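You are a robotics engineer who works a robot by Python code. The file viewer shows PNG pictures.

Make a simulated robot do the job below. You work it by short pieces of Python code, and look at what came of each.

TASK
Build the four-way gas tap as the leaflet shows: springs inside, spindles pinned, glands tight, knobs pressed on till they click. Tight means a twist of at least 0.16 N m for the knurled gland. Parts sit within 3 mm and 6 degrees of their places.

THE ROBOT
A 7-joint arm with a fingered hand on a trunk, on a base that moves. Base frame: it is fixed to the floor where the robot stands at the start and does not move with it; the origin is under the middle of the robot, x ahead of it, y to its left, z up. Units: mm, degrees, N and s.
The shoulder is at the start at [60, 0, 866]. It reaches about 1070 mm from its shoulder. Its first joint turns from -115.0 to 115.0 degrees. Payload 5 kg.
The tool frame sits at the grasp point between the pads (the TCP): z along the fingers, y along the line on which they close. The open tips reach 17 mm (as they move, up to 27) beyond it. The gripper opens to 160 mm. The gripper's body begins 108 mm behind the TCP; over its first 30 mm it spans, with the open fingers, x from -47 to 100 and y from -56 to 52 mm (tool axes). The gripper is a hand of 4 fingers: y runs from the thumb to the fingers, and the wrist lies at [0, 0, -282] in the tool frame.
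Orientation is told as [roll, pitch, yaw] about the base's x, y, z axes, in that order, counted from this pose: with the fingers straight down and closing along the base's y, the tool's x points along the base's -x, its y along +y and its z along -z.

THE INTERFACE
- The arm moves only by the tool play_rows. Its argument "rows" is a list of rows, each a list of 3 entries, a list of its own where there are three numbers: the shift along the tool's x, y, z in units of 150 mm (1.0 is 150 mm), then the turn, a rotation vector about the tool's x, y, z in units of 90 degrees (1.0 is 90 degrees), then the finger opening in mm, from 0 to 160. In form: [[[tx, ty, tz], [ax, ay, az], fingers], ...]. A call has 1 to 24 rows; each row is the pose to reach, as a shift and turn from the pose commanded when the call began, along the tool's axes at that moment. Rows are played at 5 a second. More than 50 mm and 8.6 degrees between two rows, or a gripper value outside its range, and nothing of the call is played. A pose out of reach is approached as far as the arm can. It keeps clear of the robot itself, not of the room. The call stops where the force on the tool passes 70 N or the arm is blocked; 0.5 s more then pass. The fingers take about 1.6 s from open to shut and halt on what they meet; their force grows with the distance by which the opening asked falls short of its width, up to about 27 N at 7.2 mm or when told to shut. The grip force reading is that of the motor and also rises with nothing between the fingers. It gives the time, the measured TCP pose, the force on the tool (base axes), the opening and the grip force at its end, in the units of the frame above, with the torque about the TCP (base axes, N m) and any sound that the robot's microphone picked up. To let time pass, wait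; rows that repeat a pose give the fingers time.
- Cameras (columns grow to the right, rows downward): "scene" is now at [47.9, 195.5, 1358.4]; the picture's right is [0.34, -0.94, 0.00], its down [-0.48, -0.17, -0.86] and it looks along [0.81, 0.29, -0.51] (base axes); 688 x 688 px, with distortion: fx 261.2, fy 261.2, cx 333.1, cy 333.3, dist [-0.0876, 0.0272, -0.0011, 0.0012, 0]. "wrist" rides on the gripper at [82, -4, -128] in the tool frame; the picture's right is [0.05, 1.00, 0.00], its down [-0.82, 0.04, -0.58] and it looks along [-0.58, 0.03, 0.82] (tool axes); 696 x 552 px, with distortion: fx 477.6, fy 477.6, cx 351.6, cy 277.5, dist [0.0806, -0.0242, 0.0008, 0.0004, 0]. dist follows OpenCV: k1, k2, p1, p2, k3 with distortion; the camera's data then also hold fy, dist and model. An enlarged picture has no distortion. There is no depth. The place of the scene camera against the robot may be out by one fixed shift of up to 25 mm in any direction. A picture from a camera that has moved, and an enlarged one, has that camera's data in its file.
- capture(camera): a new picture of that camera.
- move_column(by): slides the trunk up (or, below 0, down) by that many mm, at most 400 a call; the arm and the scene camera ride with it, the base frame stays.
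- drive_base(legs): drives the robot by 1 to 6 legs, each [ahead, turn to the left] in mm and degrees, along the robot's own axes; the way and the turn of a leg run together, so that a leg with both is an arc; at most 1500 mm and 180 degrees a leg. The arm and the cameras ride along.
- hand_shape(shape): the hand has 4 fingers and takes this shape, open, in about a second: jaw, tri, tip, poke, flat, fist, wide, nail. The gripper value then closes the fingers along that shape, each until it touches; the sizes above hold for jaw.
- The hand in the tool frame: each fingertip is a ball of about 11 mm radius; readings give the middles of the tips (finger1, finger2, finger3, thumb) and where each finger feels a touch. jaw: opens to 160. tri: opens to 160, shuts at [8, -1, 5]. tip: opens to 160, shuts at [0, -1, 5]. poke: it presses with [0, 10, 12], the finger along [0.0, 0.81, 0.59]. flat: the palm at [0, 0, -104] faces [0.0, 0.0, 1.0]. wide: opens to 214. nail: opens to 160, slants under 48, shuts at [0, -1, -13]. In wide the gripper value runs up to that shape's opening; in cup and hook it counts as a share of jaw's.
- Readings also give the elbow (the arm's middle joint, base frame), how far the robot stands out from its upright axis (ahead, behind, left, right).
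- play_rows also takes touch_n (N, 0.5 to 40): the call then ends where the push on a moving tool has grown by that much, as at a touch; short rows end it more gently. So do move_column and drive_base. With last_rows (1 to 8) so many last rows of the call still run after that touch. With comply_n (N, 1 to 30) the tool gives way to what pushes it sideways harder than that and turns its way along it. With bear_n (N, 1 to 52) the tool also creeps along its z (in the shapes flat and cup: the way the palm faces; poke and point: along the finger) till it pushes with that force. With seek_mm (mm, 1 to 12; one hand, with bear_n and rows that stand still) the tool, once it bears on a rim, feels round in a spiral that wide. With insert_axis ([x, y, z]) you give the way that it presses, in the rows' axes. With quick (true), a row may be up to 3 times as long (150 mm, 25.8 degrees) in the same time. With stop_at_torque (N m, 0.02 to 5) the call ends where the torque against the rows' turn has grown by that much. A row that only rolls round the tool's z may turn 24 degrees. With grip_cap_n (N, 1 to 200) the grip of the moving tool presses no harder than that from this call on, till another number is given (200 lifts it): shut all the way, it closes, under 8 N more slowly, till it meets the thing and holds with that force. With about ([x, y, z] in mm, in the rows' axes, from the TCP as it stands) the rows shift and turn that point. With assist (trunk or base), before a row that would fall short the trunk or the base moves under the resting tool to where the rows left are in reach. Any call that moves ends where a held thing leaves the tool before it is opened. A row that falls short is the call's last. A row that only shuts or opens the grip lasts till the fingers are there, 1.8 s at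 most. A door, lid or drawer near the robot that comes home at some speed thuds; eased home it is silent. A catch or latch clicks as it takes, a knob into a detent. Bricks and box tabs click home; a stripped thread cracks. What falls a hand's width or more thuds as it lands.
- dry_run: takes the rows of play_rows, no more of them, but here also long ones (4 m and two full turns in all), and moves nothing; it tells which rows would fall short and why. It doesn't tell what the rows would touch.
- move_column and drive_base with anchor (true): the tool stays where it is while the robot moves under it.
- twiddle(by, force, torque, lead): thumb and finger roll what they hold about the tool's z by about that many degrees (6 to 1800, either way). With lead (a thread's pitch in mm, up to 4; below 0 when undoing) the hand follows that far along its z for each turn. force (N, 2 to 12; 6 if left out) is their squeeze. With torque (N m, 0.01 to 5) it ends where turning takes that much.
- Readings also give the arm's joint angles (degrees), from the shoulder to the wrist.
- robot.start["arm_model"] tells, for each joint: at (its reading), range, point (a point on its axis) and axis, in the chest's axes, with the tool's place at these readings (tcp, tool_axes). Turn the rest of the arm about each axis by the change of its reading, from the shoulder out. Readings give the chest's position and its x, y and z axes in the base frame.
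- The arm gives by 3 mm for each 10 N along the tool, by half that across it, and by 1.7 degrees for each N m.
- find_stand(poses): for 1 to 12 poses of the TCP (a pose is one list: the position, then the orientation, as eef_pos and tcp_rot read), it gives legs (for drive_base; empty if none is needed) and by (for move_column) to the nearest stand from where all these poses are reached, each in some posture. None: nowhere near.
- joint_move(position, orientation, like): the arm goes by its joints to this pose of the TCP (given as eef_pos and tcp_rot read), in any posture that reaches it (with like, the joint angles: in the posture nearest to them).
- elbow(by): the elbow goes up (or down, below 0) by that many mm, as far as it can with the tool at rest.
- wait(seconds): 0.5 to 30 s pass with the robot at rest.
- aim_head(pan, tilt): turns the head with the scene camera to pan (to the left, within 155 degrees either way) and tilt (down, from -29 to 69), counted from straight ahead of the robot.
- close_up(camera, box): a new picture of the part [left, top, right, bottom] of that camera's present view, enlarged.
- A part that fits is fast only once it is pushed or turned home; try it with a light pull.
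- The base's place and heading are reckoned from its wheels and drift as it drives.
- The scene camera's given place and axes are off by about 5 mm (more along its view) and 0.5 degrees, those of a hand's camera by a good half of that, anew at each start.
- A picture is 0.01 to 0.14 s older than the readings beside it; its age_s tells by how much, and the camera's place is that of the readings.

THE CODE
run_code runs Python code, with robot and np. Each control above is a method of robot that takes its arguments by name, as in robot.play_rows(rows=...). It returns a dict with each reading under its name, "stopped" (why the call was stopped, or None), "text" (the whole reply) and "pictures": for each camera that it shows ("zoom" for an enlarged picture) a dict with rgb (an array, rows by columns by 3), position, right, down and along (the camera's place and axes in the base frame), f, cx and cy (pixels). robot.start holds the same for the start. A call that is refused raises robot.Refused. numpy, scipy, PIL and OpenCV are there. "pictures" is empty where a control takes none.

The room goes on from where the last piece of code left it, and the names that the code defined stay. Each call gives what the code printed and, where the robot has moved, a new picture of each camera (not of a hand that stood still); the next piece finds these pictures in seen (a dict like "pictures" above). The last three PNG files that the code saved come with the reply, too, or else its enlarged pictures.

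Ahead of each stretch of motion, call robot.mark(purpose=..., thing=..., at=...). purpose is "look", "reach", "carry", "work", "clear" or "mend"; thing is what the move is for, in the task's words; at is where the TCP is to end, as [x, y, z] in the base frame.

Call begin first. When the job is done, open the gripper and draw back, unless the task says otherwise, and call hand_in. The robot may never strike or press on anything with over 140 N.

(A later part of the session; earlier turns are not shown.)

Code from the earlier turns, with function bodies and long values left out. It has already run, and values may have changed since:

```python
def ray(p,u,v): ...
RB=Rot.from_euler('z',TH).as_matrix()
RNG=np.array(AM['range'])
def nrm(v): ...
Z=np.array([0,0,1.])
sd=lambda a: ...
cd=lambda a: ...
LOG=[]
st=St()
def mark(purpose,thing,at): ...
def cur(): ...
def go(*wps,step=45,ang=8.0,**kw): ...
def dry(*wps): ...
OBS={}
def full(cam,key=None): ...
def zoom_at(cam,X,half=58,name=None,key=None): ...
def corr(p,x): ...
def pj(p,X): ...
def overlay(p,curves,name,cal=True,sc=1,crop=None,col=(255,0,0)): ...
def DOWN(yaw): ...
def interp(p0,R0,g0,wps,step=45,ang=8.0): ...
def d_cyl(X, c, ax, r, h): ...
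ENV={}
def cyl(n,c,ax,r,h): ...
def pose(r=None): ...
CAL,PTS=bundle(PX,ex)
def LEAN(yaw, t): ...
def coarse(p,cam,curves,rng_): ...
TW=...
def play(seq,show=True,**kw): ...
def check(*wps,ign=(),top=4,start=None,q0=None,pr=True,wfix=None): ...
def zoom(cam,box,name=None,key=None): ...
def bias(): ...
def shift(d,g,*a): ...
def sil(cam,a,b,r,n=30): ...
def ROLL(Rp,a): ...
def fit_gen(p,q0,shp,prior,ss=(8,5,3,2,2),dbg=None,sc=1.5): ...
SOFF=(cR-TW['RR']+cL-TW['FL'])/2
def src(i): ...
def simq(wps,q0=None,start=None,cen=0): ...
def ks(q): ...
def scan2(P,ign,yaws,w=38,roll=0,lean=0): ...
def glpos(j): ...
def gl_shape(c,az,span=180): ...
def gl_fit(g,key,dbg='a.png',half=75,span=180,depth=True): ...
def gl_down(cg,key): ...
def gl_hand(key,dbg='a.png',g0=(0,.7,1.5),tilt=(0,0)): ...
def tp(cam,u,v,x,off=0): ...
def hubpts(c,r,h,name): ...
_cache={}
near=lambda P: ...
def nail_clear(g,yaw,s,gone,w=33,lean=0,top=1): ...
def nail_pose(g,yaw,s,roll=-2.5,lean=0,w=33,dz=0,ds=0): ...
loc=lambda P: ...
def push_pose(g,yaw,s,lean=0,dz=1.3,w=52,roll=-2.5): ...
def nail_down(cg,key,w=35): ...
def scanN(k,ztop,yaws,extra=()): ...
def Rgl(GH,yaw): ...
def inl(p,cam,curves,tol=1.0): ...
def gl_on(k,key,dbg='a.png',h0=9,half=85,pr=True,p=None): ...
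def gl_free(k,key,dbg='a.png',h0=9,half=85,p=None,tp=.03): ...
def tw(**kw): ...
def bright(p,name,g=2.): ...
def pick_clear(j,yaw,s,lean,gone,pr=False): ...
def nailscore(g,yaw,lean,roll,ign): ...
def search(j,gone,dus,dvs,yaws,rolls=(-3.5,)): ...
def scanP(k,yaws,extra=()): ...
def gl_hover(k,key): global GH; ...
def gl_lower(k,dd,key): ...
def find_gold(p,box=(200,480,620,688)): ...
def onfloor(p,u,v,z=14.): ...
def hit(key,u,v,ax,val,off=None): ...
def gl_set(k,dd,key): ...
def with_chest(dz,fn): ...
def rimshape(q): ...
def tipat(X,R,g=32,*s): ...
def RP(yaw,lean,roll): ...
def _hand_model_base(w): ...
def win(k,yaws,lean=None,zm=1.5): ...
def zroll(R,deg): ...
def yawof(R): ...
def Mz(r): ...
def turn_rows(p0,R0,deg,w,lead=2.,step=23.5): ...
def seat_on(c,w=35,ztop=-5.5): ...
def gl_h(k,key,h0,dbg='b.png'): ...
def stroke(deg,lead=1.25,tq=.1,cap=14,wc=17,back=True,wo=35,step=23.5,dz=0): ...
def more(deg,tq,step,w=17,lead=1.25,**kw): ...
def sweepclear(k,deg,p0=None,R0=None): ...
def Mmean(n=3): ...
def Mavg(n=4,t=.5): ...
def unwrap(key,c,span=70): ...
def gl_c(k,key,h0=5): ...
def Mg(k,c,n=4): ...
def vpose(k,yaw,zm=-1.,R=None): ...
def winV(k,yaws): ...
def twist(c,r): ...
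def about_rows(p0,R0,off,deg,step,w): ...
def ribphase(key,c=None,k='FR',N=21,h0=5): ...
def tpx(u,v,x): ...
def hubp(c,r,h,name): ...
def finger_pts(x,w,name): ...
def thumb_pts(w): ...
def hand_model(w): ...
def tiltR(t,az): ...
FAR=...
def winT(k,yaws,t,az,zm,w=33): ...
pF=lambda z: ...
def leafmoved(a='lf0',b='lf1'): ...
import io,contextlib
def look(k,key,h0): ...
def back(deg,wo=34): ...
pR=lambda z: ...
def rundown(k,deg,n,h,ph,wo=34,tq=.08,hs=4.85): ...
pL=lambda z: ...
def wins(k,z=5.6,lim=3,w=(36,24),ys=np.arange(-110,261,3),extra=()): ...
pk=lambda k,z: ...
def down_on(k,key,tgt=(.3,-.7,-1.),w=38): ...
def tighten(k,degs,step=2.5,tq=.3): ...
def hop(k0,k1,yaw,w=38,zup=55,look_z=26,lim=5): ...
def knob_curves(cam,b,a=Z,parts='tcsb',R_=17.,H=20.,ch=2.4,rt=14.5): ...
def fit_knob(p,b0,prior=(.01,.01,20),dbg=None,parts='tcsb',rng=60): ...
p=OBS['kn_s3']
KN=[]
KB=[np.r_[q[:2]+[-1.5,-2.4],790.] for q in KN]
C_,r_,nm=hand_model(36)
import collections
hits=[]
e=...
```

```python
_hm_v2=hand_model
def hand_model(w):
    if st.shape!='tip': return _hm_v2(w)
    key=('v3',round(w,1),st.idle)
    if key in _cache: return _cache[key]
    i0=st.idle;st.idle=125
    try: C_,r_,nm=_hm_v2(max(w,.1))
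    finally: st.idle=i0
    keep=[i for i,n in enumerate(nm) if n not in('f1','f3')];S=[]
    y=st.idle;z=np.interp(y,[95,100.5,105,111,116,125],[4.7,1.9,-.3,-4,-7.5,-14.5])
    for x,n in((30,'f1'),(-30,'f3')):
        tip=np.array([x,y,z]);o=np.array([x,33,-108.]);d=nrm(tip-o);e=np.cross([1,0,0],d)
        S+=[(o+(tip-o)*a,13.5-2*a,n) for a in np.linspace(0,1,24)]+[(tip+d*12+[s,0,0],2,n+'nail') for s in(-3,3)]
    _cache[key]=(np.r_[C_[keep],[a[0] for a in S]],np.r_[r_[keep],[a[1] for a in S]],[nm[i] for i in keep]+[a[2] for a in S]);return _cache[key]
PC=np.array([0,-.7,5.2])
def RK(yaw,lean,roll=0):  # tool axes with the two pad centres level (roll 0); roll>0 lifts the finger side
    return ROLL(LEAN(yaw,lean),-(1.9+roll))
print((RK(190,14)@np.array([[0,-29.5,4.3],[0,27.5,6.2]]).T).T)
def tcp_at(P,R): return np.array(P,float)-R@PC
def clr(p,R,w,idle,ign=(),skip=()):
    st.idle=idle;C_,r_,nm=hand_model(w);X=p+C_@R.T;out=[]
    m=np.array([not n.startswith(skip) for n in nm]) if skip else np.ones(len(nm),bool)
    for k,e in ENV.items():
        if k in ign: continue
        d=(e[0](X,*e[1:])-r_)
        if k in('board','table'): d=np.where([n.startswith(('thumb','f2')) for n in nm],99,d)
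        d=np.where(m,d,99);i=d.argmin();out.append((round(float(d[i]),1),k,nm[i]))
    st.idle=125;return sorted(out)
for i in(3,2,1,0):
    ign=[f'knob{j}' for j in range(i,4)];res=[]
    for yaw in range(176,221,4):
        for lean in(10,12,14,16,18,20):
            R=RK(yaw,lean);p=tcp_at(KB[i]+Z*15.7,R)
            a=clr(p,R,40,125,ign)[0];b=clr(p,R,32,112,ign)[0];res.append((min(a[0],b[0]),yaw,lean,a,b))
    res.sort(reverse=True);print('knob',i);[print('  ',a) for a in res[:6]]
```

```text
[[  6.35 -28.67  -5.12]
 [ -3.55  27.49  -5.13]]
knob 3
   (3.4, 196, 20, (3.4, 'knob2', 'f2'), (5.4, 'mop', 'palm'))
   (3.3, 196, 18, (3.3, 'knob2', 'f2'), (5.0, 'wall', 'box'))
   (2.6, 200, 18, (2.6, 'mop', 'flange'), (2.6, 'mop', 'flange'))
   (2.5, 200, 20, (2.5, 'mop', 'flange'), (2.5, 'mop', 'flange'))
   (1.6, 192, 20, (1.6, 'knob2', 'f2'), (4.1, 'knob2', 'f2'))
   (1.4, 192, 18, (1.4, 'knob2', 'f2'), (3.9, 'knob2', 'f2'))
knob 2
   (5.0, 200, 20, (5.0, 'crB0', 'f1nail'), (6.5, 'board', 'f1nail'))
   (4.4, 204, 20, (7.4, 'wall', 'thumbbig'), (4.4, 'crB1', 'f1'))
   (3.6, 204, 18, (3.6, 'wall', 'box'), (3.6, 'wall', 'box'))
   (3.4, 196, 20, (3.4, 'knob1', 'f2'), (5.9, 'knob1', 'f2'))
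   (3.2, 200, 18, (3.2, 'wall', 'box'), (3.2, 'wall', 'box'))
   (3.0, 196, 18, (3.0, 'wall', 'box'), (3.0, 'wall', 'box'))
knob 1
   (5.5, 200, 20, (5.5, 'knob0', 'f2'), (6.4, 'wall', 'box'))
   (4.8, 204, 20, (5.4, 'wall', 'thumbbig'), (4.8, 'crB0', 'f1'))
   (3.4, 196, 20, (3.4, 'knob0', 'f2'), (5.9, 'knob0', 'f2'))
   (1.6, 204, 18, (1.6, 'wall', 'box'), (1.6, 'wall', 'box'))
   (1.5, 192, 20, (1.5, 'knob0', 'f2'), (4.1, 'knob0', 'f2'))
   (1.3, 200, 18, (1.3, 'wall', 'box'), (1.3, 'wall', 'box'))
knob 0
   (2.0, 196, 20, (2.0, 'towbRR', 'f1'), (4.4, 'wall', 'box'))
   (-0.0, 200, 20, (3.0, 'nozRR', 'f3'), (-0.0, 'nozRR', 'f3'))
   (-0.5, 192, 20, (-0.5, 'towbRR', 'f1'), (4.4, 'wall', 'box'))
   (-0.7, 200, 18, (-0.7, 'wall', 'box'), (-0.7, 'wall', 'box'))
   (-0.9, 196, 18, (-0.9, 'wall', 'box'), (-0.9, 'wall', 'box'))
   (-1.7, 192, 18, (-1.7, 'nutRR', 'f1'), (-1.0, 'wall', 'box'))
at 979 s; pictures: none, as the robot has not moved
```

```python
for i in(3,2,1,0):
    ign=[f'knob{j}' for j in range(i,4)];res=[]
    for yaw in range(192,209,2):
        for lean in(19,21,23,25,27):
          for roll in(0,1.5):
            R=RK(yaw,lean,roll);p=tcp_at(KB[i]+Z*15.5,R)
            a=clr(p,R,39,125,ign)[0];b=clr(p,R,32,114,ign)[0];res.append((min(a[0],b[0]),yaw,lean,roll,a,b))
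    res.sort(reverse=True);print('knob',i);[print('  ',a) for a in res[:4]]
NEAR=[k for k in ENV if k not in FAR]
def placewin(k,lean,idle,zs,extra={},ys=range(-110,300,5),lim=4,w=32):
    ENV.update(extra);o=[]
    for y in ys:
        R=RK(y,lean);m=min(clr(tcp_at(TW[k]+Z*z,R),R,w,idle,FAR+['S'+k,'G'+k,'tow'+k,'pin'+k])[0] for z in zs)
        if m[0]>=lim: o.append((y,m[0],m[1][:4]))
    for n in extra: ENV.pop(n)
    return o
for k in('RL','RR','FL','FR'):
    for idle in(95,114):
        print(k,idle,[(a[0],round(a[1])) for a in placewin(k,21,idle,(50,40,29))])
```

```text
knob 3
   (4.6, 198, 19, 0, (4.6, 'knob2', 'f2'), (4.9, 'mop', 'flange'))
   (3.8, 198, 21, 0, (3.8, 'mop', 'palm'), (3.8, 'mop', 'palm'))
   (3.8, 196, 21, 0, (3.8, 'knob2', 'f2'), (4.0, 'mop', 'palm'))
   (3.6, 196, 19, 0, (3.6, 'knob2', 'f2'), (5.7, 'knob2', 'f2'))
knob 2
   (7.6, 202, 23, 1.5, (7.8, 'knob1', 'f2'), (7.6, 'crB1', 'f1'))
   (7.5, 202, 21, 1.5, (7.5, 'knob1', 'f2'), (8.9, 'crB1', 'f1'))
   (6.6, 202, 21, 0, (6.6, 'crB0', 'f1nail'), (7.2, 'board', 'f1nail'))
   (6.5, 200, 21, 1.5, (6.5, 'knob1', 'f2'), (8.5, 'knob1', 'f2'))
knob 1
   (7.7, 202, 23, 1.5, (7.7, 'knob0', 'f2'), (7.9, 'crB0', 'f1'))
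   (7.5, 202, 21, 1.5, (7.5, 'knob0', 'f2'), (7.6, 'wall', 'box'))
   (6.9, 202, 21, 0, (6.9, 'knob0', 'f2'), (7.2, 'board', 'f1nail'))
   (6.8, 200, 25, 1.5, (6.8, 'knob0', 'f2'), (7.7, 'board', 'f1'))
knob 0
   (4.2, 194, 27, 0, (4.2, 'towbRR', 'f1'), (6.1, 'nozRR', 'f3'))
   (3.8, 196, 25, 0, (4.7, 'towbRR', 'f1'), (3.8, 'nozRR', 'f3'))
   (3.6, 196, 23, 0, (3.6, 'towbRR', 'f1'), (5.0, 'nozRR', 'f3'))
   (3.5, 196, 25, 1.5, (3.5, 'towbRR', 'f1'), (3.6, 'nozRR', 'f3'))
RL 95 [(-95, 7), (-90, 12), (-85, 9), (-80, 5), (265, 7), (270, 12), (275, 9), (280, 5)]
RL 114 [(-110, 11), (-105, 12), (-100, 15), (-95, 20), (-90, 23), (-85, 19), (-80, 10), (240, 8), (245, 12), (250, 11), (255, 12), (260, 15), (265, 20), (270, 23), (275, 19), (280, 10)]
RR 95 [(-95, 7), (-90, 12), (-85, 9), (-80, 5), (135, 4), (140, 9), (145, 5), (175, 7), (180, 12), (185, 9), (190, 5), (200, 5), (205, 6), (210, 5), (215, 7), (220, 11), (225, 17), (230, 11), (235, 5), (265, 7), (270, 12), (275, 9), (280, 5)]
RR 114 [(-110, 11), (-105, 12), (-100, 15), (-95, 20), (-90, 23), (-85, 19), (-80, 10), (145, 7), (150, 14), (155, 12), (160, 11), (165, 12), (170, 15), (175, 20), (180, 26), (185, 24), (190, 20), (195, 12), (220, 8), (225, 18), (230, 14), (235, 13), (240, 13), (245, 12), (250, 11), (255, 12), (260, 15), (265, 20), (270, 23), (275, 19), (280, 10)]
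FL 95 [(-110, 38), (-105, 36), (-100, 36), (-95, 35), (-90, 34), (-85, 33), (-80, 31), (-75, 30), (-70, 30), (-65, 31), (-60, 32), (-55, 30), (-50, 24), (-45, 18), (-40, 11), (-35, 5), (10, 5), (20, 5), (25, 6), (200, 11), (205, 19), (210, 26), (215, 33), (220, 38), (225, 41), (230, 45), (235, 44), (240, 42), (245, 40), (250, 38), (255, 36), (260, 36), (265, 35), (270, 34), (275, 33), (280, 31), (285, 30), (290, 30), (295, 31)]
FL 114 [(-110, 38), (-105, 36), (-100, 36), (-95, 35), (-90, 34), (-85, 33), (-80, 31), (-75, 30), (-70, 30), (-65, 31), (-60, 32), (-55, 30), (-50, 24), (-45, 18), (-40, 13), (-35, 9), (-30, 6), (10, 8), (15, 9), (190, 9), (195, 18), (200, 26), (205, 31), (210, 32), (215, 35), (220, 38), (225, 41), (230, 45), (235, 44), (240, 42), (245, 40), (250, 38), (255, 36), (260, 36), (265, 35), (270, 34), (275, 33), (280, 31), (285, 30), (290, 30), (295, 31)]
FR 95 [(-110, 38), (-105, 36), (-100, 36), (-95, 35), (-90, 34), (-85, 33), (-80, 31), (-75, 30), (-70, 30), (-65, 30), (-60, 32), (-55, 35), (-50, 38), (-45, 41), (-40, 42), (-35, 38), (-30, 34), (-25, 30), (-20, 28), (-15, 26), (-10, 24), (-5, 24), (0, 24), (5, 26), (10, 27), (15, 30), (20, 30), (25, 31), (30, 32), (35, 30), (40, 24), (45, 18), (50, 11), (55, 5), (85, 7), (90, 12), (95, 9), (100, 5), (110, 5), (115, 6), (120, 5), (125, 7), (130, 11), (135, 17), (140, 11), (145, 5), (175, 7), (180, 12), (185, 9), (190, 5), (200, 5), (205, 8), (210, 14), (215, 20), (220, 27), (225, 34), (230, 42), (235, 44), (240, 42), (245, 40), (250, 38), (255, 36), (260, 36), (265, 35), (270, 34), (275, 33), (280, 31), (285, 30), (290, 30), (295, 30)]
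FR 114 [(-110, 38), (-105, 36), (-100, 36), (-95, 35), (-90, 34), (-85, 33), (-80, 31), (-75, 30), (-70, 30), (-65, 30), (-60, 32), (-55, 35), (-50, 38), (-45, 41), (-40, 42), (-35, 38), (-30, 34), (-25, 30), (-20, 28), (-15, 26), (-10, 24), (-5, 24), (0, 24), (5, 26), (10, 27), (15, 30), (20, 30), (25, 31), (30, 32), (35, 35), (40, 34), (45, 29), (50, 23), (55, 16), (60, 11), (65, 8), (70, 10), (75, 12), (80, 15), (85, 20), (90, 26), (95, 24), (100, 20), (105, 12), (130, 8), (135, 18), (140, 14), (145, 13), (150, 13), (155, 12), (160, 11), (165, 12), (170, 15), (175, 20), (180, 26), (185, 24), (190, 23), (195, 23), (200, 25), (205, 29), (210, 34), (215, 40), (220, 47), (225, 48), (230, 46), (235, 44), (240, 42), (245, 40), (250, 38), (255, 36), (260, 36), (265, 35), (270, 34), (275, 33), (280, 31), (285, 30), (290, 30), (295, 30)]
at 979 s; pictures: none, as the robot has not moved
```

```python
gone=[]
for i in(1,0,2,3):
    gone.append(f'knob{i}');res=[]
    for yaw in range(184,211,2):
        for lean in(19,21,23,25,27):
          for roll in(0,1):
            R=RK(yaw,lean,roll);p=tcp_at(KB[i]+Z*15.5,R)
            a=clr(p,R,39.5,125,gone)[0];b=clr(p,R,32,114,gone)[0];res.append((min(a[0],b[0]),yaw,lean,roll,a,b))
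    res.sort(reverse=True);print('knob',i);[print('  ',a) for a in res[:4]]
print(RNG)
p1,R1=cur();Rg=RK(202,22,1);pg=tcp_at(KB[1]+Z*15.5,Rg)
for yaw in(250,262,270):
    Rq=RK(yaw,22,1)
    wp=[(p1+Z*55,DOWN(224),38),(pg-Rg[:,2]*110,Rg,40),(pg,Rg,40),(pg-Rg[:,2]*150,Rg,40),(tcp_at(TW['RL']+Z*70,Rq),Rq,40),(tcp_at(TW['RL']+Z*28,Rq),Rq,40)]
    Q,em,mq,_,_=simq(wp);print(yaw,Q[-1].round(),em,mq);dry(*wp)
```

```text
knob 1
   (0.2, 208, 21, 1, (0.2, 'knob2', 'thumbhub'), (0.6, 'knob2', 'thumbhub'))
   (-0.1, 208, 23, 1, (-0.1, 'knob2', 'thumbhub'), (0.1, 'crB0', 'f1'))
   (-0.1, 208, 21, 0, (-0.1, 'knob2', 'thumbhub'), (0.2, 'crB0', 'f1'))
   (-0.1, 208, 19, 0, (-0.1, 'wall', 'thumbbig'), (1.0, 'wall', 'thumbbig'))
knob 0
   (4.2, 194, 27, 0, (4.2, 'towbRR', 'f1'), (6.1, 'nozRR', 'f3'))
   (3.8, 196, 25, 0, (4.7, 'towbRR', 'f1'), (3.8, 'nozRR', 'f3'))
   (3.6, 196, 25, 1, (3.8, 'towbRR', 'f1'), (3.6, 'nozRR', 'f3'))
   (3.6, 196, 23, 0, (3.6, 'towbRR', 'f1'), (5.0, 'nozRR', 'f3'))
knob 2
   (0.3, 208, 19, 1, (0.3, 'knob3', 'thumbhub'), (1.1, 'knob3', 'thumbhub'))
   (0.2, 208, 21, 1, (0.2, 'knob3', 'thumbhub'), (0.6, 'knob3', 'thumbhub'))
   (0.0, 208, 19, 0, (0.0, 'knob3', 'thumbhub'), (1.1, 'crB1', 'f1'))
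   (-0.1, 208, 23, 1, (-0.1, 'knob3', 'thumbhub'), (-0.0, 'crB1', 'f1'))
knob 3
   (9.2, 184, 21, 1, (9.3, 'mop', 'palm'), (9.2, 'board', 'f1'))
   (8.0, 184, 23, 1, (8.3, 'mop', 'palm'), (8.0, 'board', 'f1'))
   (7.8, 184, 19, 0, (7.8, 'wall', 'box'), (7.8, 'wall', 'box'))
   (7.7, 186, 19, 0, (7.7, 'wall', 'box'), (7.7, 'wall', 'box'))
[[-112.  112.]
 [ -18.  155.]
 [-147.  147.]
 [   2.  147.]
 [-164.  164.]
 [-164.  164.]
 [-172.  172.]]
250 [  24.   48.   47.   81.  -32.   66. -171.] 0.04970705439758928 0.0
every row is in reach
fingertips at the last pose, as now bent (base frame): [[786.0, 738.0, 906.0], [863.0, 765.0, 912.0], [790.0, 794.0, 929.0], [908.0, 764.0, 912.0]]
262 [  33.   71.   81.   75.  -76.   89. -171.] 5.690672473299213 0.0
every row is in reach
fingertips at the last pose, as now bent (base frame): [[794.0, 718.0, 906.0], [863.0, 761.0, 912.0], [786.0, 773.0, 929.0], [908.0, 769.0, 912.0]]
270 [  31.   78.   89.   71.  -90.  102. -172.] 59.55002374908122 0.0
would fall short: row 5, 6 (row 5: joint 7 at its end (1 is at the shoulder); short by 47.0 mm and 12.0 degrees; another posture of the arm reaches the last pose; with assist the robot looks for a place from which the rows are in reach)
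fingertips at the last pose, as now bent (base frame): [[801.0, 706.0, 906.0], [864.0, 758.0, 912.0], [786.0, 760.0, 929.0], [907.0, 772.0, 912.0]]
at 979 s; pictures: scene, wrist
```

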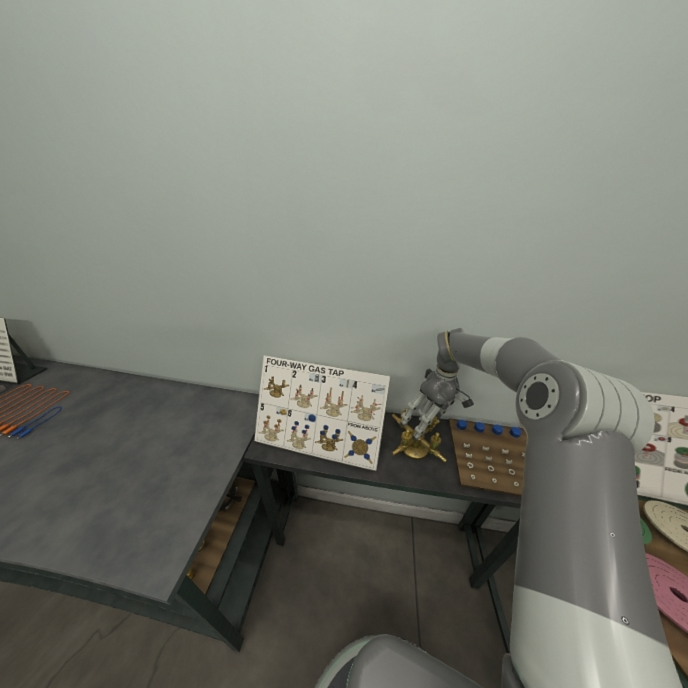

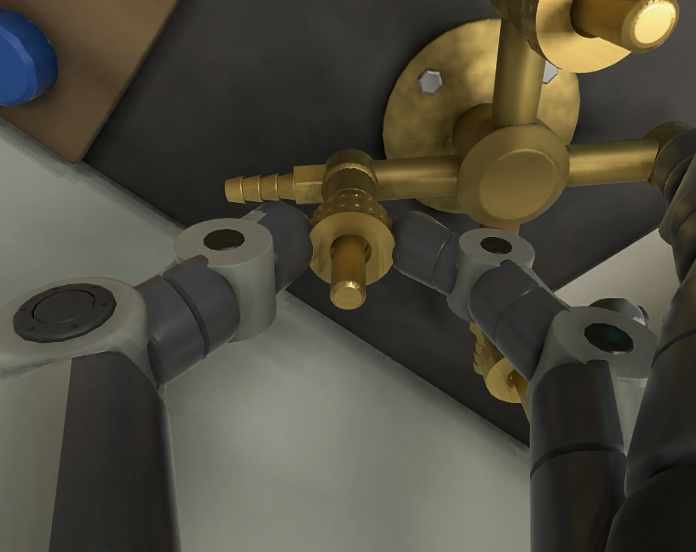

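```python
def pathclr(wps,start,w,idle,ign=(),n=3,ds=5):
    best={}
    for p,R,g in [(start[0],start[1],w)]+interp(start[0],start[1],w,[a[:3] for a in wps],ds,2.5):
        for a in clr(p,R,g if w is None else w,idle,ign)[:5]:
            if a[1] not in best or a[0]<best[a[1]][0]: best[a[1]]=a
    return sorted(best.values())[:n]
Rg=RK(197.5,19.5,0);pg=tcp_at(KB[3]+Z*15.5,Rg)
print(clr(pg,Rg,39.5,125,['knob3'])[:5])
for d in([-17,-5,47],[-17,0,47],[-17,4,47],[-10,0,47],[-8,4,47],[0,0,47],[-25,2,40],[-30,5,30]):
    print(d,pathclr([(pg,Rg,40)],(pg+d,Rg),39.5,125,['knob3']))
p=OBS['kn_s0'];pm=zoom('scene',[500,370,620,490],None,'mop1')
import copy
e=ENV['mop'];cs=[e[1]+e[2]@(np.array([a,b,0])*e[3]) for a,b in((-1,-1),(1,-1),(1,1),(-1,1),(-1,-1))];print(np.round(cs))
print([k for k in OBS if OBS[k].get('cam')=='scene'][-25:])
```

```text
[(4.2, 'knob2', 'f2'), (5.5, 'mop', 'flange'), (6.4, 'crB1', 'f1nail'), (9.0, 'wall', 'box'), (16.5, 'board', 'f1')]
[-17, -5, 47] [(-6.0, 'mop', 'palm'), (4.2, 'knob2', 'f2'), (6.4, 'crB1', 'f1nail')]
[-17, 0, 47] [(-2.3, 'mop', 'palm'), (4.2, 'knob2', 'f2'), (6.4, 'crB1', 'f1nail')]
[-17, 4, 47] [(-0.4, 'mop', 'palm'), (4.2, 'knob2', 'f2'), (6.4, 'crB1', 'f1nail')]
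[-10, 0, 47] [(-2.3, 'mop', 'palm'), (4.2, 'knob2', 'f2'), (6.4, 'crB1', 'f1nail')]
[-8, 4, 47] [(0.1, 'mop', 'palm'), (4.2, 'knob2', 'f2'), (6.4, 'crB1', 'f1nail')]
[0, 0, 47] [(-2.2, 'mop', 'palm'), (4.2, 'knob2', 'f2'), (6.4, 'crB1', 'f1nail')]
[-25, 2, 40] [(-1.3, 'mop', 'palm'), (4.2, 'knob2', 'f2'), (6.4, 'crB1', 'f1nail')]
[-30, 5, 30] [(-0.1, 'mop', 'palm'), (4.2, 'knob2', 'f2'), (6.4, 'crB1', 'f1nail')]
[[ 966.  -23.  782.]
 [1122.  -24. 1044.]
 [1119. -448. 1044.]
 [ 963. -447.  782.]
 [ 966.  -23.  782.]]
['s71', 's72', 's78', 's88', 's117', 's118', 's134', 's139', 's141', 'fl_z1', 'fl_z2', 'fl_z3', 'board2', 'low1', 'tapside', 'fls1', 'fls2', 'fls3', 'leafedge', 'lf0', 'kn_s0', 'kn_s1', 'kn_s2', 'kn_s3', 'mop1']
at 979 s; pictures: 2074_zoom.png
```

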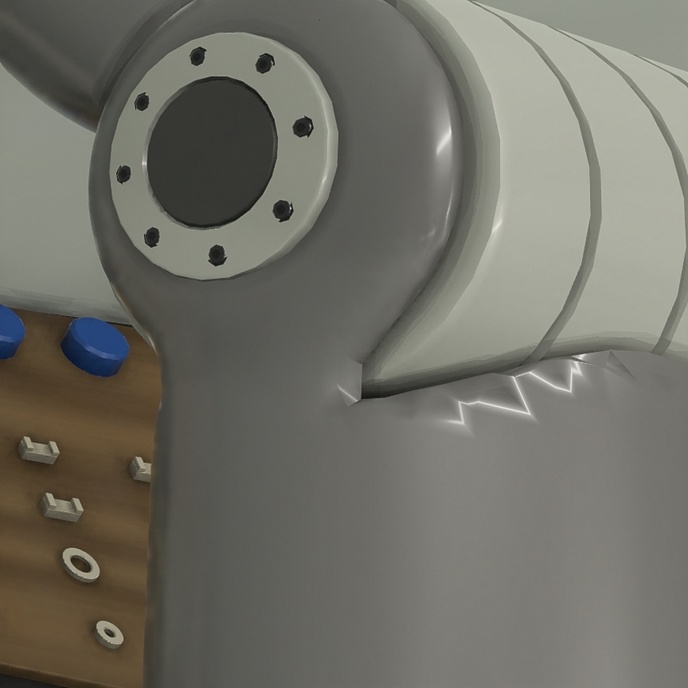

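```python
def d_knob(X,c,ax,r,h):
    d=X-c;z=d@ax;rr=np.linalg.norm(d-np.outer(z,ax),axis=1)
    return np.maximum(d_cyl(X,c,ax,r,h),((rr-r)+(z-h)+2.4)/2**.5)
def knob(n,b): ENV[n]=(d_knob,np.array(b,float),Z,17.,20.)
for i in range(4): knob(f'knob{i}',KB[i])
Rg=RK(192.5,19.5,0);pg=tcp_at(KB[3]+Z*15.5,Rg);Ra=RK(189,19.5,0)
pa=tcp_at(KB[3]+[-14,4,15.5+40],Ra);pb=tcp_at(KB[3]+[-7,0,15.5+21],RK(190,19.5))
print(clr(pg,Rg,39.5,125,['knob3'])[:5]);print(clr(pg,Rg,32,114,['knob3'])[:5])
print(pathclr([(pb,RK(190,19.5),40),(pg,Rg,40)],(pa,Ra),39.5,125,[],5))
p1,R1=cur();Ru=zroll(R1,-4.5)
wp=[(p1+Z*22,DOWN(225),40,25),(p1+Z*58,DOWN(225),40),(np.array([1075,290,965]),RK(215,8),40),(np.array([1095,140,915]),RK(194,18),40),(pa+[-6,22,18],Ra,40),(pa,Ra,40,20)]
print(pathclr(wp,(p1,Ru),40,125,['GRR','towRR'],5));st.g=40;check(*wp,start=(p1,Ru));st.g=10;dry(*wp);
```

```text
[(2.0, 'knob2', 'f2'), (7.1, 'mop', 'palm'), (8.9, 'wall', 'box'), (12.3, 'crB1', 'f1'), (16.5, 'board', 'f1')]
[(4.6, 'knob2', 'f2'), (7.1, 'mop', 'palm'), (8.1, 'board', 'f1nail'), (8.1, 'knob1', 'f3nail'), (8.9, 'wall', 'box')]
[(2.0, 'knob2', 'f2'), (2.1, 'knob3', 'thumbtip'), (4.2, 'mop', 'palm'), (8.9, 'wall', 'box'), (12.3, 'crB1', 'f1')]
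[(6.7, 'GFL', 'f1'), (7.8, 'SFL', 'f1'), (8.9, 'mop', 'palm'), (10.5, 'pinRR', 'thumbtip'), (13.3, 'towFL', 'f1')]
clear [(5.7, 'GRR', 'f2tip', 0), (8.9, 'mop', 'palm', 52), (9.8, 'SFL', 'f1', 0), (11.2, 'towRR', 'f2tip', 0)] of 52 | arm (50.4, 'wall') q [  32.   56.   21.   62.  -20.   58. -144.] margin 21 ikerr 0.0
every row is in reach
fingertips at the last pose, as now bent (base frame): [[982.0, 470.0, 837.0], [1043.0, 416.0, 843.0], [1034.0, 494.0, 858.0], [1063.0, 376.0, 843.0]]
at 979 s; pictures: scene, wrist
```

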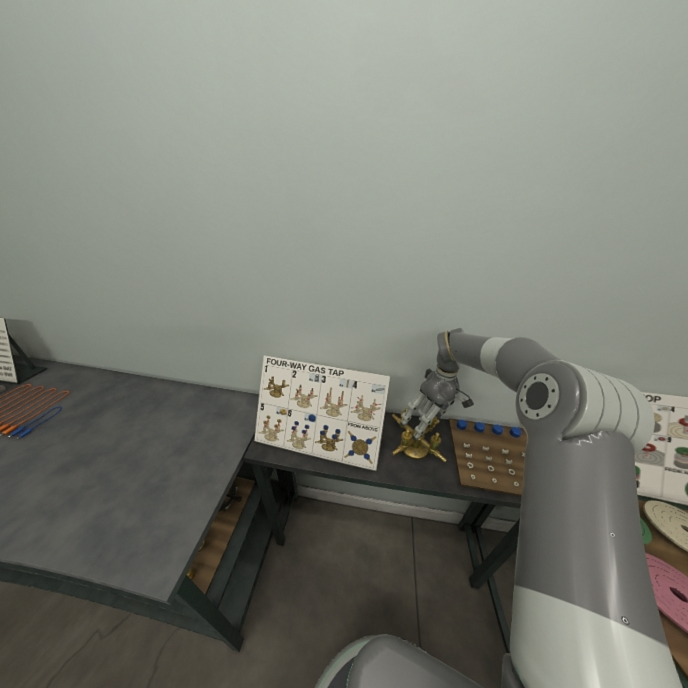

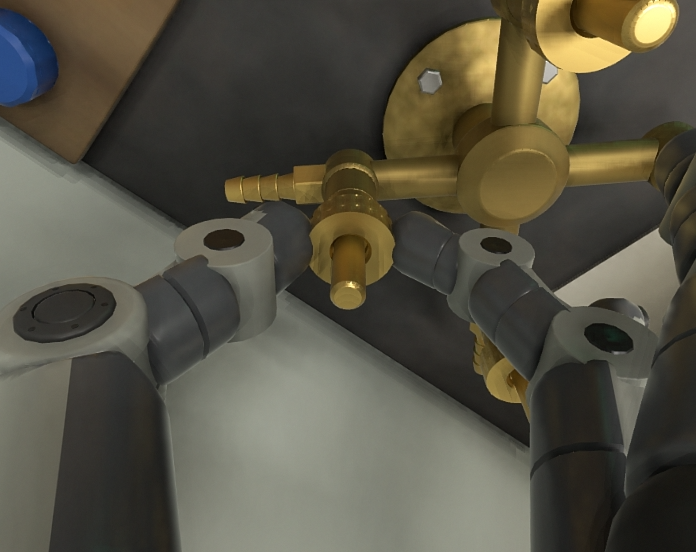

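```python
mark('clear','rear-right gland',p1+Z*58)
r=play(turn_rows(p1,R1,-4,10,lead=0,step=4)+[(p1,zroll(R1,-4),40)],grip_cap_n=25,show=False)
print(r['force'],r['moment'],r['fingertips'],look('RR','tRR4',5.)[1:])
pa2=pa+[0,3,3]
wp=wp[:4]+[(pa2+[-6,24,20],Ra,40),(pa2,Ra,40,20)]
mark('reach','knob',pg)
r=go(*wp)
pz=zoom_at('wrist',KB[3]+Z*10,110,None,'k3a');q,e=fit_knob(pz,KB[3],prior=(.01,.01,.01),dbg='b.png');print(q,e,KB[3])
zoom('scene',[480,340,640,500],'a.png','mop2');
```

```text
[-0.1, -1.1, -0.1] [0.0, 0.01, 0.02] [[30.0, 124.4, -14.1], [0.5, 31.2, 6.6], [-29.5, 124.2, -13.7], [0.1, -32.7, 3.4]] (np.float64(5.831164181931525), np.float64(14.5), np.float64(0.54), array([ 0.53, -0.36, -0.82]))
t=983.2 pinch=[1122.98   57.37  845.7 ] z=[ 0.33  0.08 -0.94] x=[-0.93 -0.15 -0.34] err=[-0.46  2.13 -2.81] F=[-1.2  -0.14 -0.2 ] w=39.3 gf=0.1
[1135.6    50.98  789.82] 0.521989864744976 [1137.42   48.2   790.  ]
at 983 s; pictures: scene, wrist, b.png, a.png
```

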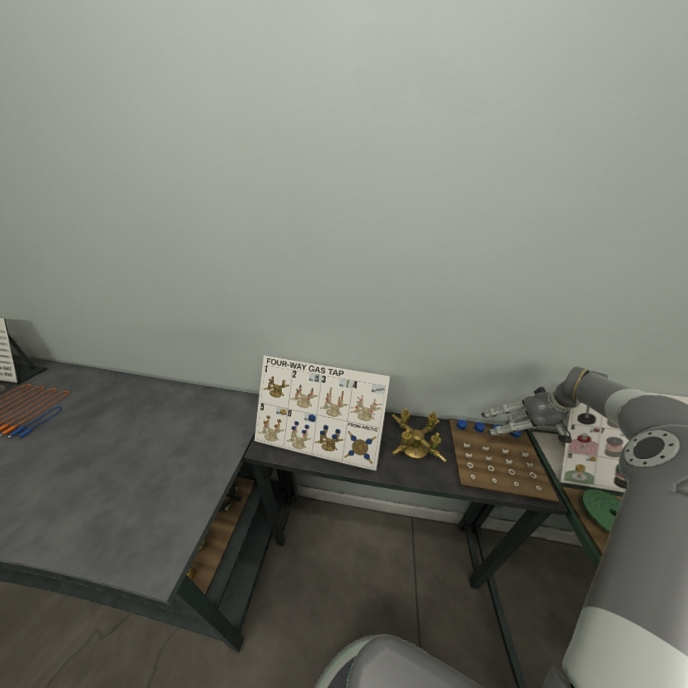

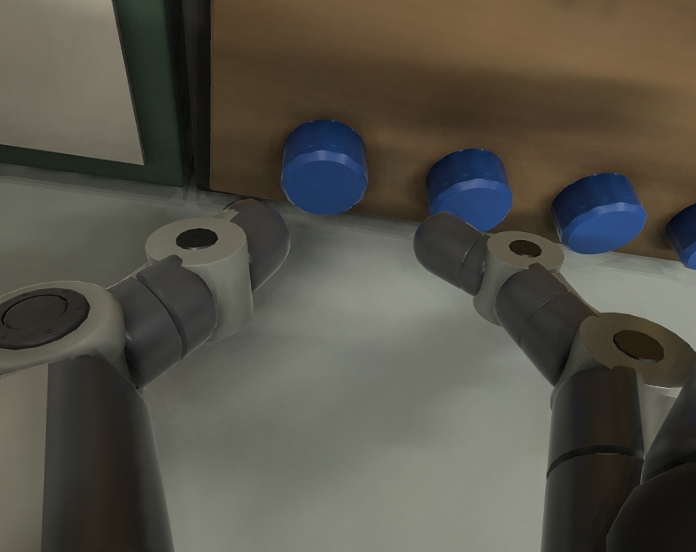

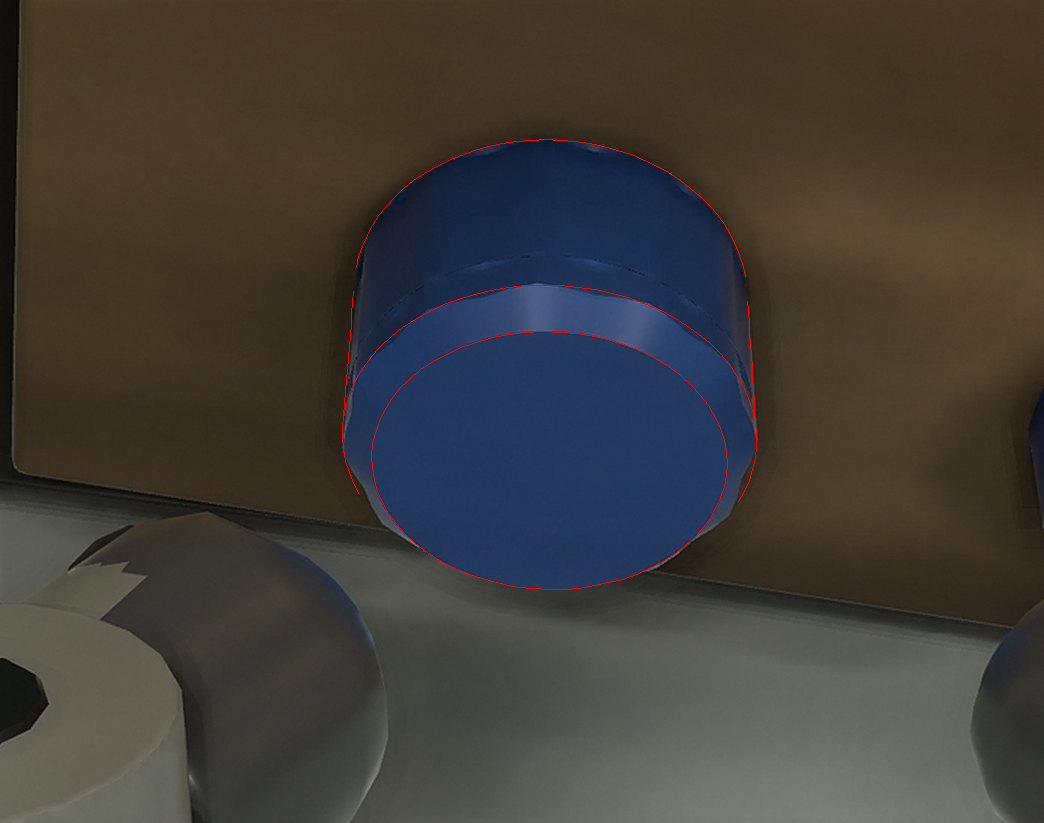

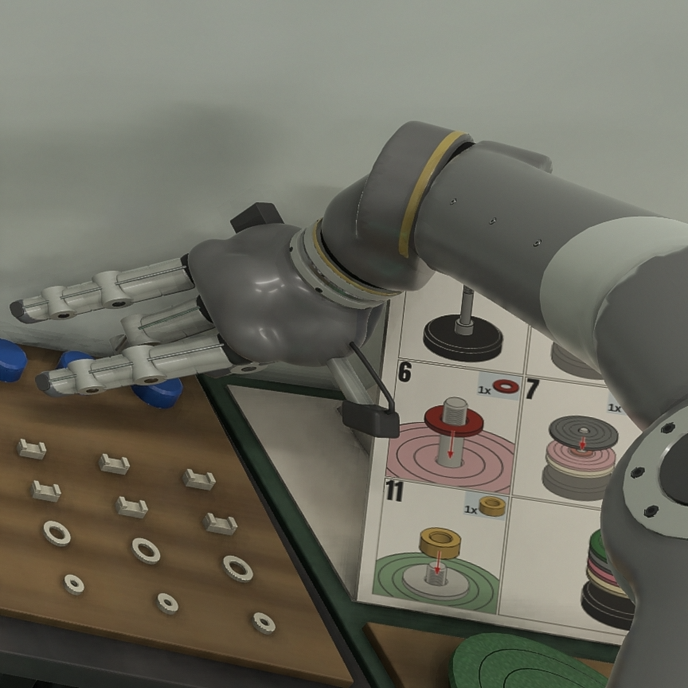

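```python
pf=full('wrist','k3f');O=np.zeros(3)
print('mop base',hit('k3f',143,165,2,786,O),hit('k3f',118,0,2,786,O),'wall foot',hit('k3f',200,186,2,782,O),'board corner',hit('k3f',210,190,2,790,O),hit('k3f',690,262,2,790,O))
pz2=zoom_at('wrist',KB[2]+Z*10,90,None,'k2a');q2,e=fit_knob(pz2,KB[2]+q-KB[3],prior=(.01,.01,1),parts='cb',dbg='b.png');print(q2,q2-q,e)
p=OBS['mop2']
for uv in((358,600),(384,330)): 
    o,d=ray(corr(p,CAL),*uv);o=o-SOFF;e=ENV['mop'];n=e[2][:,2];print('edge',o+d*((e[1]-o)@n)/(d@n))
print('base corner scene',hit('mop2',230,383,2,786))
```

```text
mop base [1159.7  -22.5  786. ] [1092.4  -20.4  786. ] wall foot [1171.6   -0.7  782. ] board corner [1165.     4.9  790. ] [1173.3  257.8  790. ]
[1138.18  113.58  789.41] [ 2.58 62.6  -0.41] 0.3181942266036382
edge [970.26 -23.51 789.17]
edge [1072.36  -22.73  960.62]
base corner scene [1164.6  -26.3  786. ]
at 983 s; pictures: b.png
```

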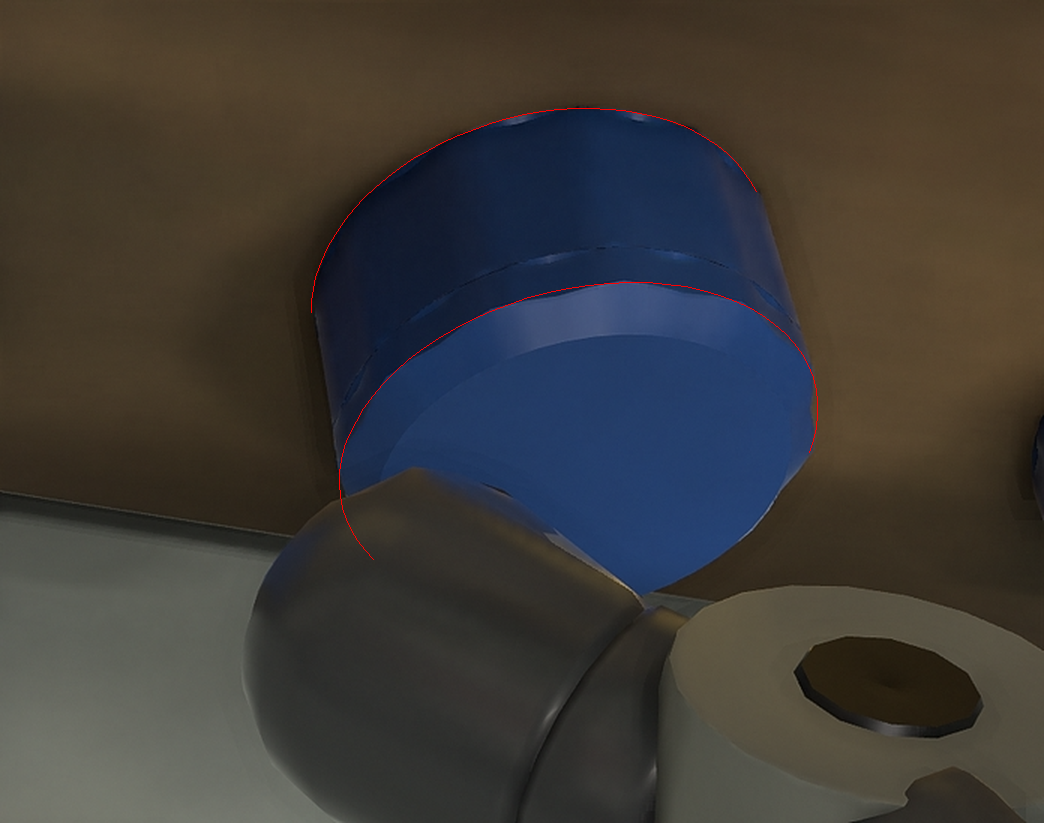

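```python
PC=np.array([0,-.2,5.2])
def kin(q,pr=None):   # knob's foot relative to the pinch centre, in level axes (toward camera, toward finger, up)
    p,R=pr or pose();P=p+R@PC;y=nrm(R[:,1]*[1,1,0]);x=np.cross(y,-Z);return np.array([(q-P)@x,(q-P)@y,(q-P)[2]])
b=bias();Rg=RK(194.5,19.5,0);Rb=RK(191,19.5,0)
wp=[(tcp_at(q+[-7,0,15.6+22],Rb)-b,Rb,40,12),(tcp_at(q+[-2.5,0,15.6+8],Rg)-b,Rg,40,8),(tcp_at(q+Z*17,Rg)-b,Rg,40,5)]
r=go(*wp,touch_n=3)
pz=zoom_at('wrist',q+Z*10,110,None,'k3b');q3,e=fit_knob(pz,q,prior=(.01,.01,.01),parts='tb',dbg='b.png');print(q3,e,kin(q3),r['fingertips'],r.get('touch'))
```

```text
t=985.5 pinch=[1136.41   48.98  806.45] z=[ 0.32  0.1  -0.94] x=[-0.91 -0.23 -0.33] err=[ 0.23  0.6  -3.16] F=[-0.47 -0.16 -0.6 ] w=39.3 gf=0.1
[1135.45   49.82  789.1 ] 0.2847722178413319 [  0.71   0.56 -17.37] [[30.0, 124.4, -14.1], [0.5, 31.2, 6.6], [-29.5, 124.2, -13.7], [0.1, -32.7, 3.4]] None
at 985 s; pictures: scene, wrist, b.png
```

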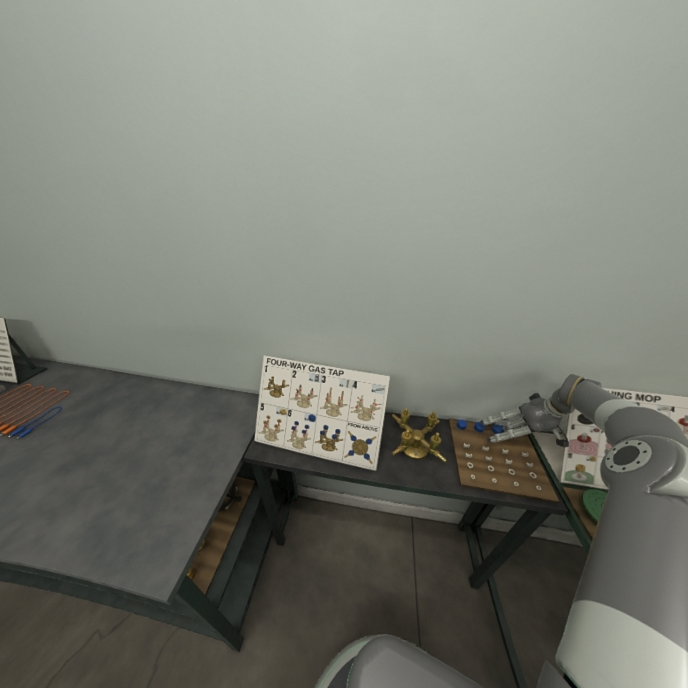

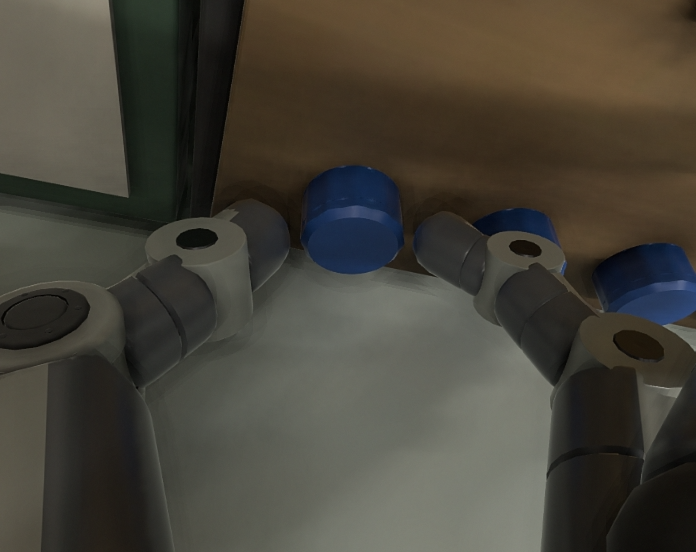

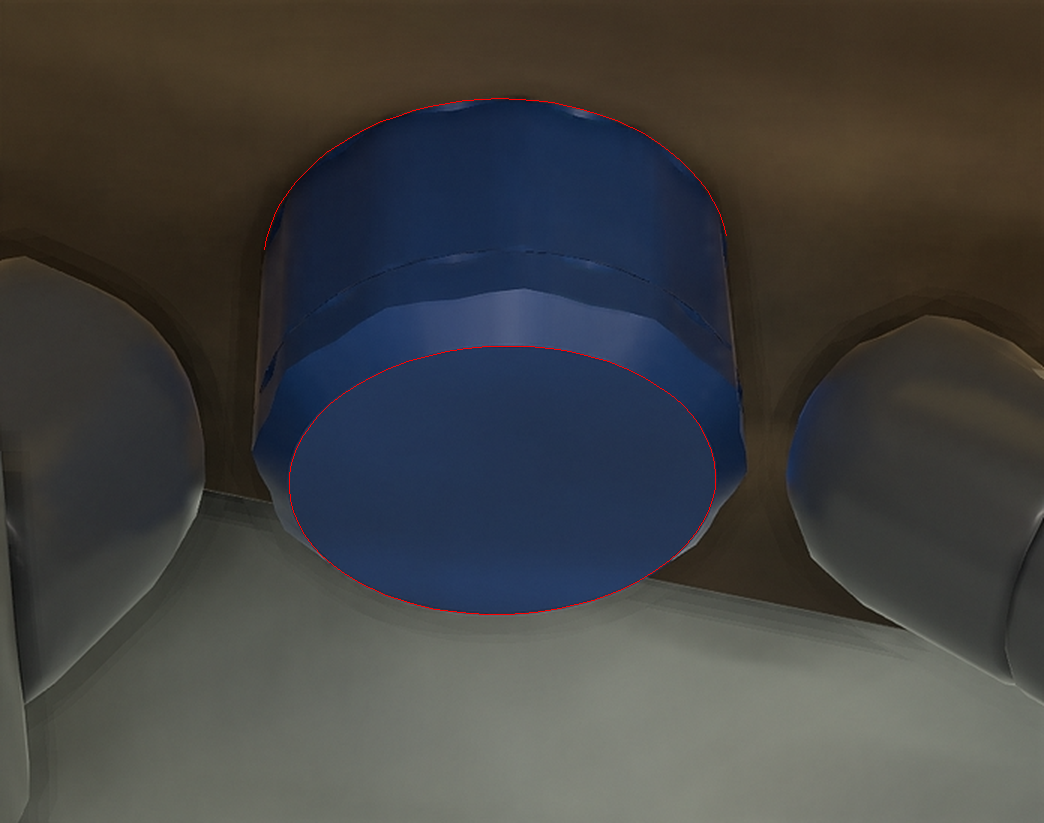

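```python
R=pose()[1];y=nrm(R[:,1]*[1,1,0]);x=np.cross(y,-Z)
r=go(shift(x*.6+y*.4-Z*2.2,40,1.2),touch_n=1.5,show=False);print(r['stopped'],r['force'])
pz=zoom_at('wrist',q+Z*10,110,None,'k3c');q3,e=fit_knob(pz,q3,prior=(.01,.01,.01),parts='tb');print(kin(q3))
if kin(q3)[2]>-16.4:
    p1,R1=cur();r=play([(p1,R1,0)],grip_cap_n=3.2,show=False);print(r['grip_width'],r['finger_force'],r['force'],r['fingertips'],r.get('touch'))
    pz=zoom_at('wrist',q+Z*10,110,None,'k3d');q3,e=fit_knob(pz,q3,prior=(.01,.01,.01),parts='tb',dbg='b.png');print(kin(q3))
```

```text
stopped in row 2: the force on the tool changed by as much as was asked; the commanded pose now lies on the row's line, as far along as the tool got [0.7, 0.4, 1.9]
[  0.56   0.11 -16.64]
at 987 s; pictures: scene, wrist, 2098_zoom.png
```

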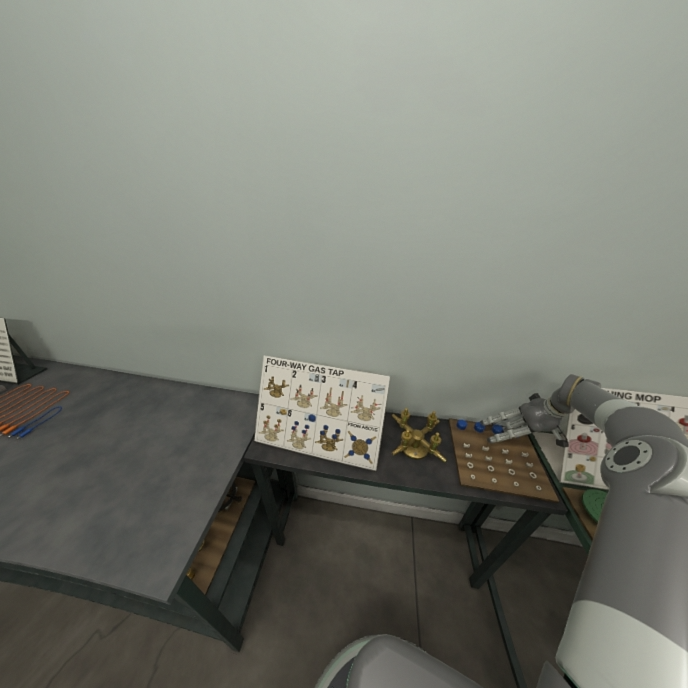

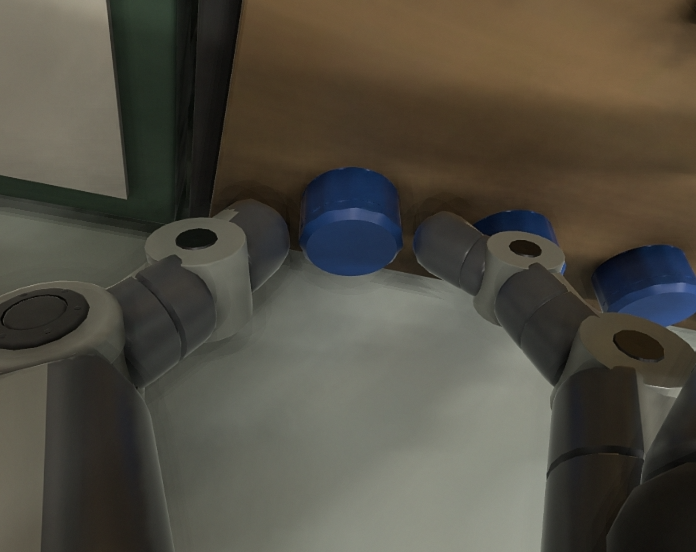

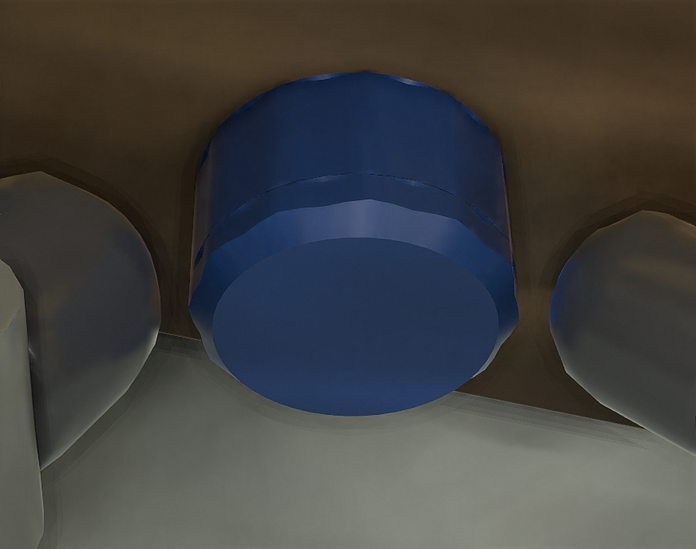

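```python
print(r['text']);p,R=pose()
print('M tool',R.T@(RB.T@np.array(r['moment'])),'F tool',R.T@(RB.T@np.array(r['force'])))
for t in r['fingertips']: print((p+R@np.array(t)-q3).round(1))
print(bias())
```

```text
clock: 986.5
eef_pos: [1065.1, 396.7, 811.9]
tcp_rot: [2.0, -19.5, 32.3]
force: [0.7, 0.4, 1.9]
moment: [-0.04, -0.04, 0.03]
grip_width: 39.4
finger_force: 0.1
shape: tip
fingertips: [[30.0, 124.4, -14.1], [0.5, 31.2, 6.6], [-29.5, 124.2, -13.7], [0.1, -32.7, 3.4]]
touch: [-, -, -, [8.0, -37.4, 18.7]]
joint angles: [32.0, 63.9, 22.5, 54.4, -21.8, 60.1, -150.7]
elbow: [620.0, 372.0, 1210.2]
joints allow a turn about the tool's z of: [360.0, -30.0]
trunk travel left (down, up): [-680.0, 310.0]
robot x, y, heading: [220.7, 492.1, 8.8]
stands out: [855.0, 302.0, 345.0, 345.0]
chest position: [219.0, 493.3, 1071.0]
chest axes: [[0.9882, 0.1533, 0.0], [-0.1533, 0.9882, 0.0], [0.0001, 0.0, 1.0]]
head pan, tilt: [19.8, 30.9]
stopped in row 2: the force on the tool changed by as much as was asked; the commanded pose now lies on the row's line, as far along as the tool got
M tool [ 0.04 -0.01 -0.05] F tool [-1.4   0.02 -1.52]
[-65.2 111.1  28.8]
[-7.6 30.4 16.2]
[-10.7 124.8  48.4]
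[  8.3 -31.6  17.2]
[ 0.27  2.82 -1.07]
at 987 s; pictures: none, as the robot has not moved
```

```python
p1,R1=cur();p1=p1+Z*.6
r=play([(p1,R1,40),(p1,R1,0),(p1,R1,0)],grip_cap_n=3.5,show=False);print(r['grip_width'],r['finger_force'],r['force'],r['fingertips'],r.get('touch'),r['stopped'])
pz=zoom_at('wrist',q+Z*10,110,None,'k3d');q3,e=fit_knob(pz,q3,prior=(.01,.01,.01),parts='tb',dbg='b.png');print(kin(q3),q3)
```

```text
29.6 4.2 [-0.4, -0.2, 0.3] [[29.4, 118.1, -8.8], [0.5, 24.8, 5.9], [-29.5, 118.2, -8.3], [0.3, -28.5, 3.7]] [None, [0.6, 16.6, 6.3], None, [0.2, -16.8, 5.2]] None
[  0.66  -0.1  -17.37] [1135.36   49.85  790.7 ]
at 988 s; pictures: scene, wrist, b.png
```

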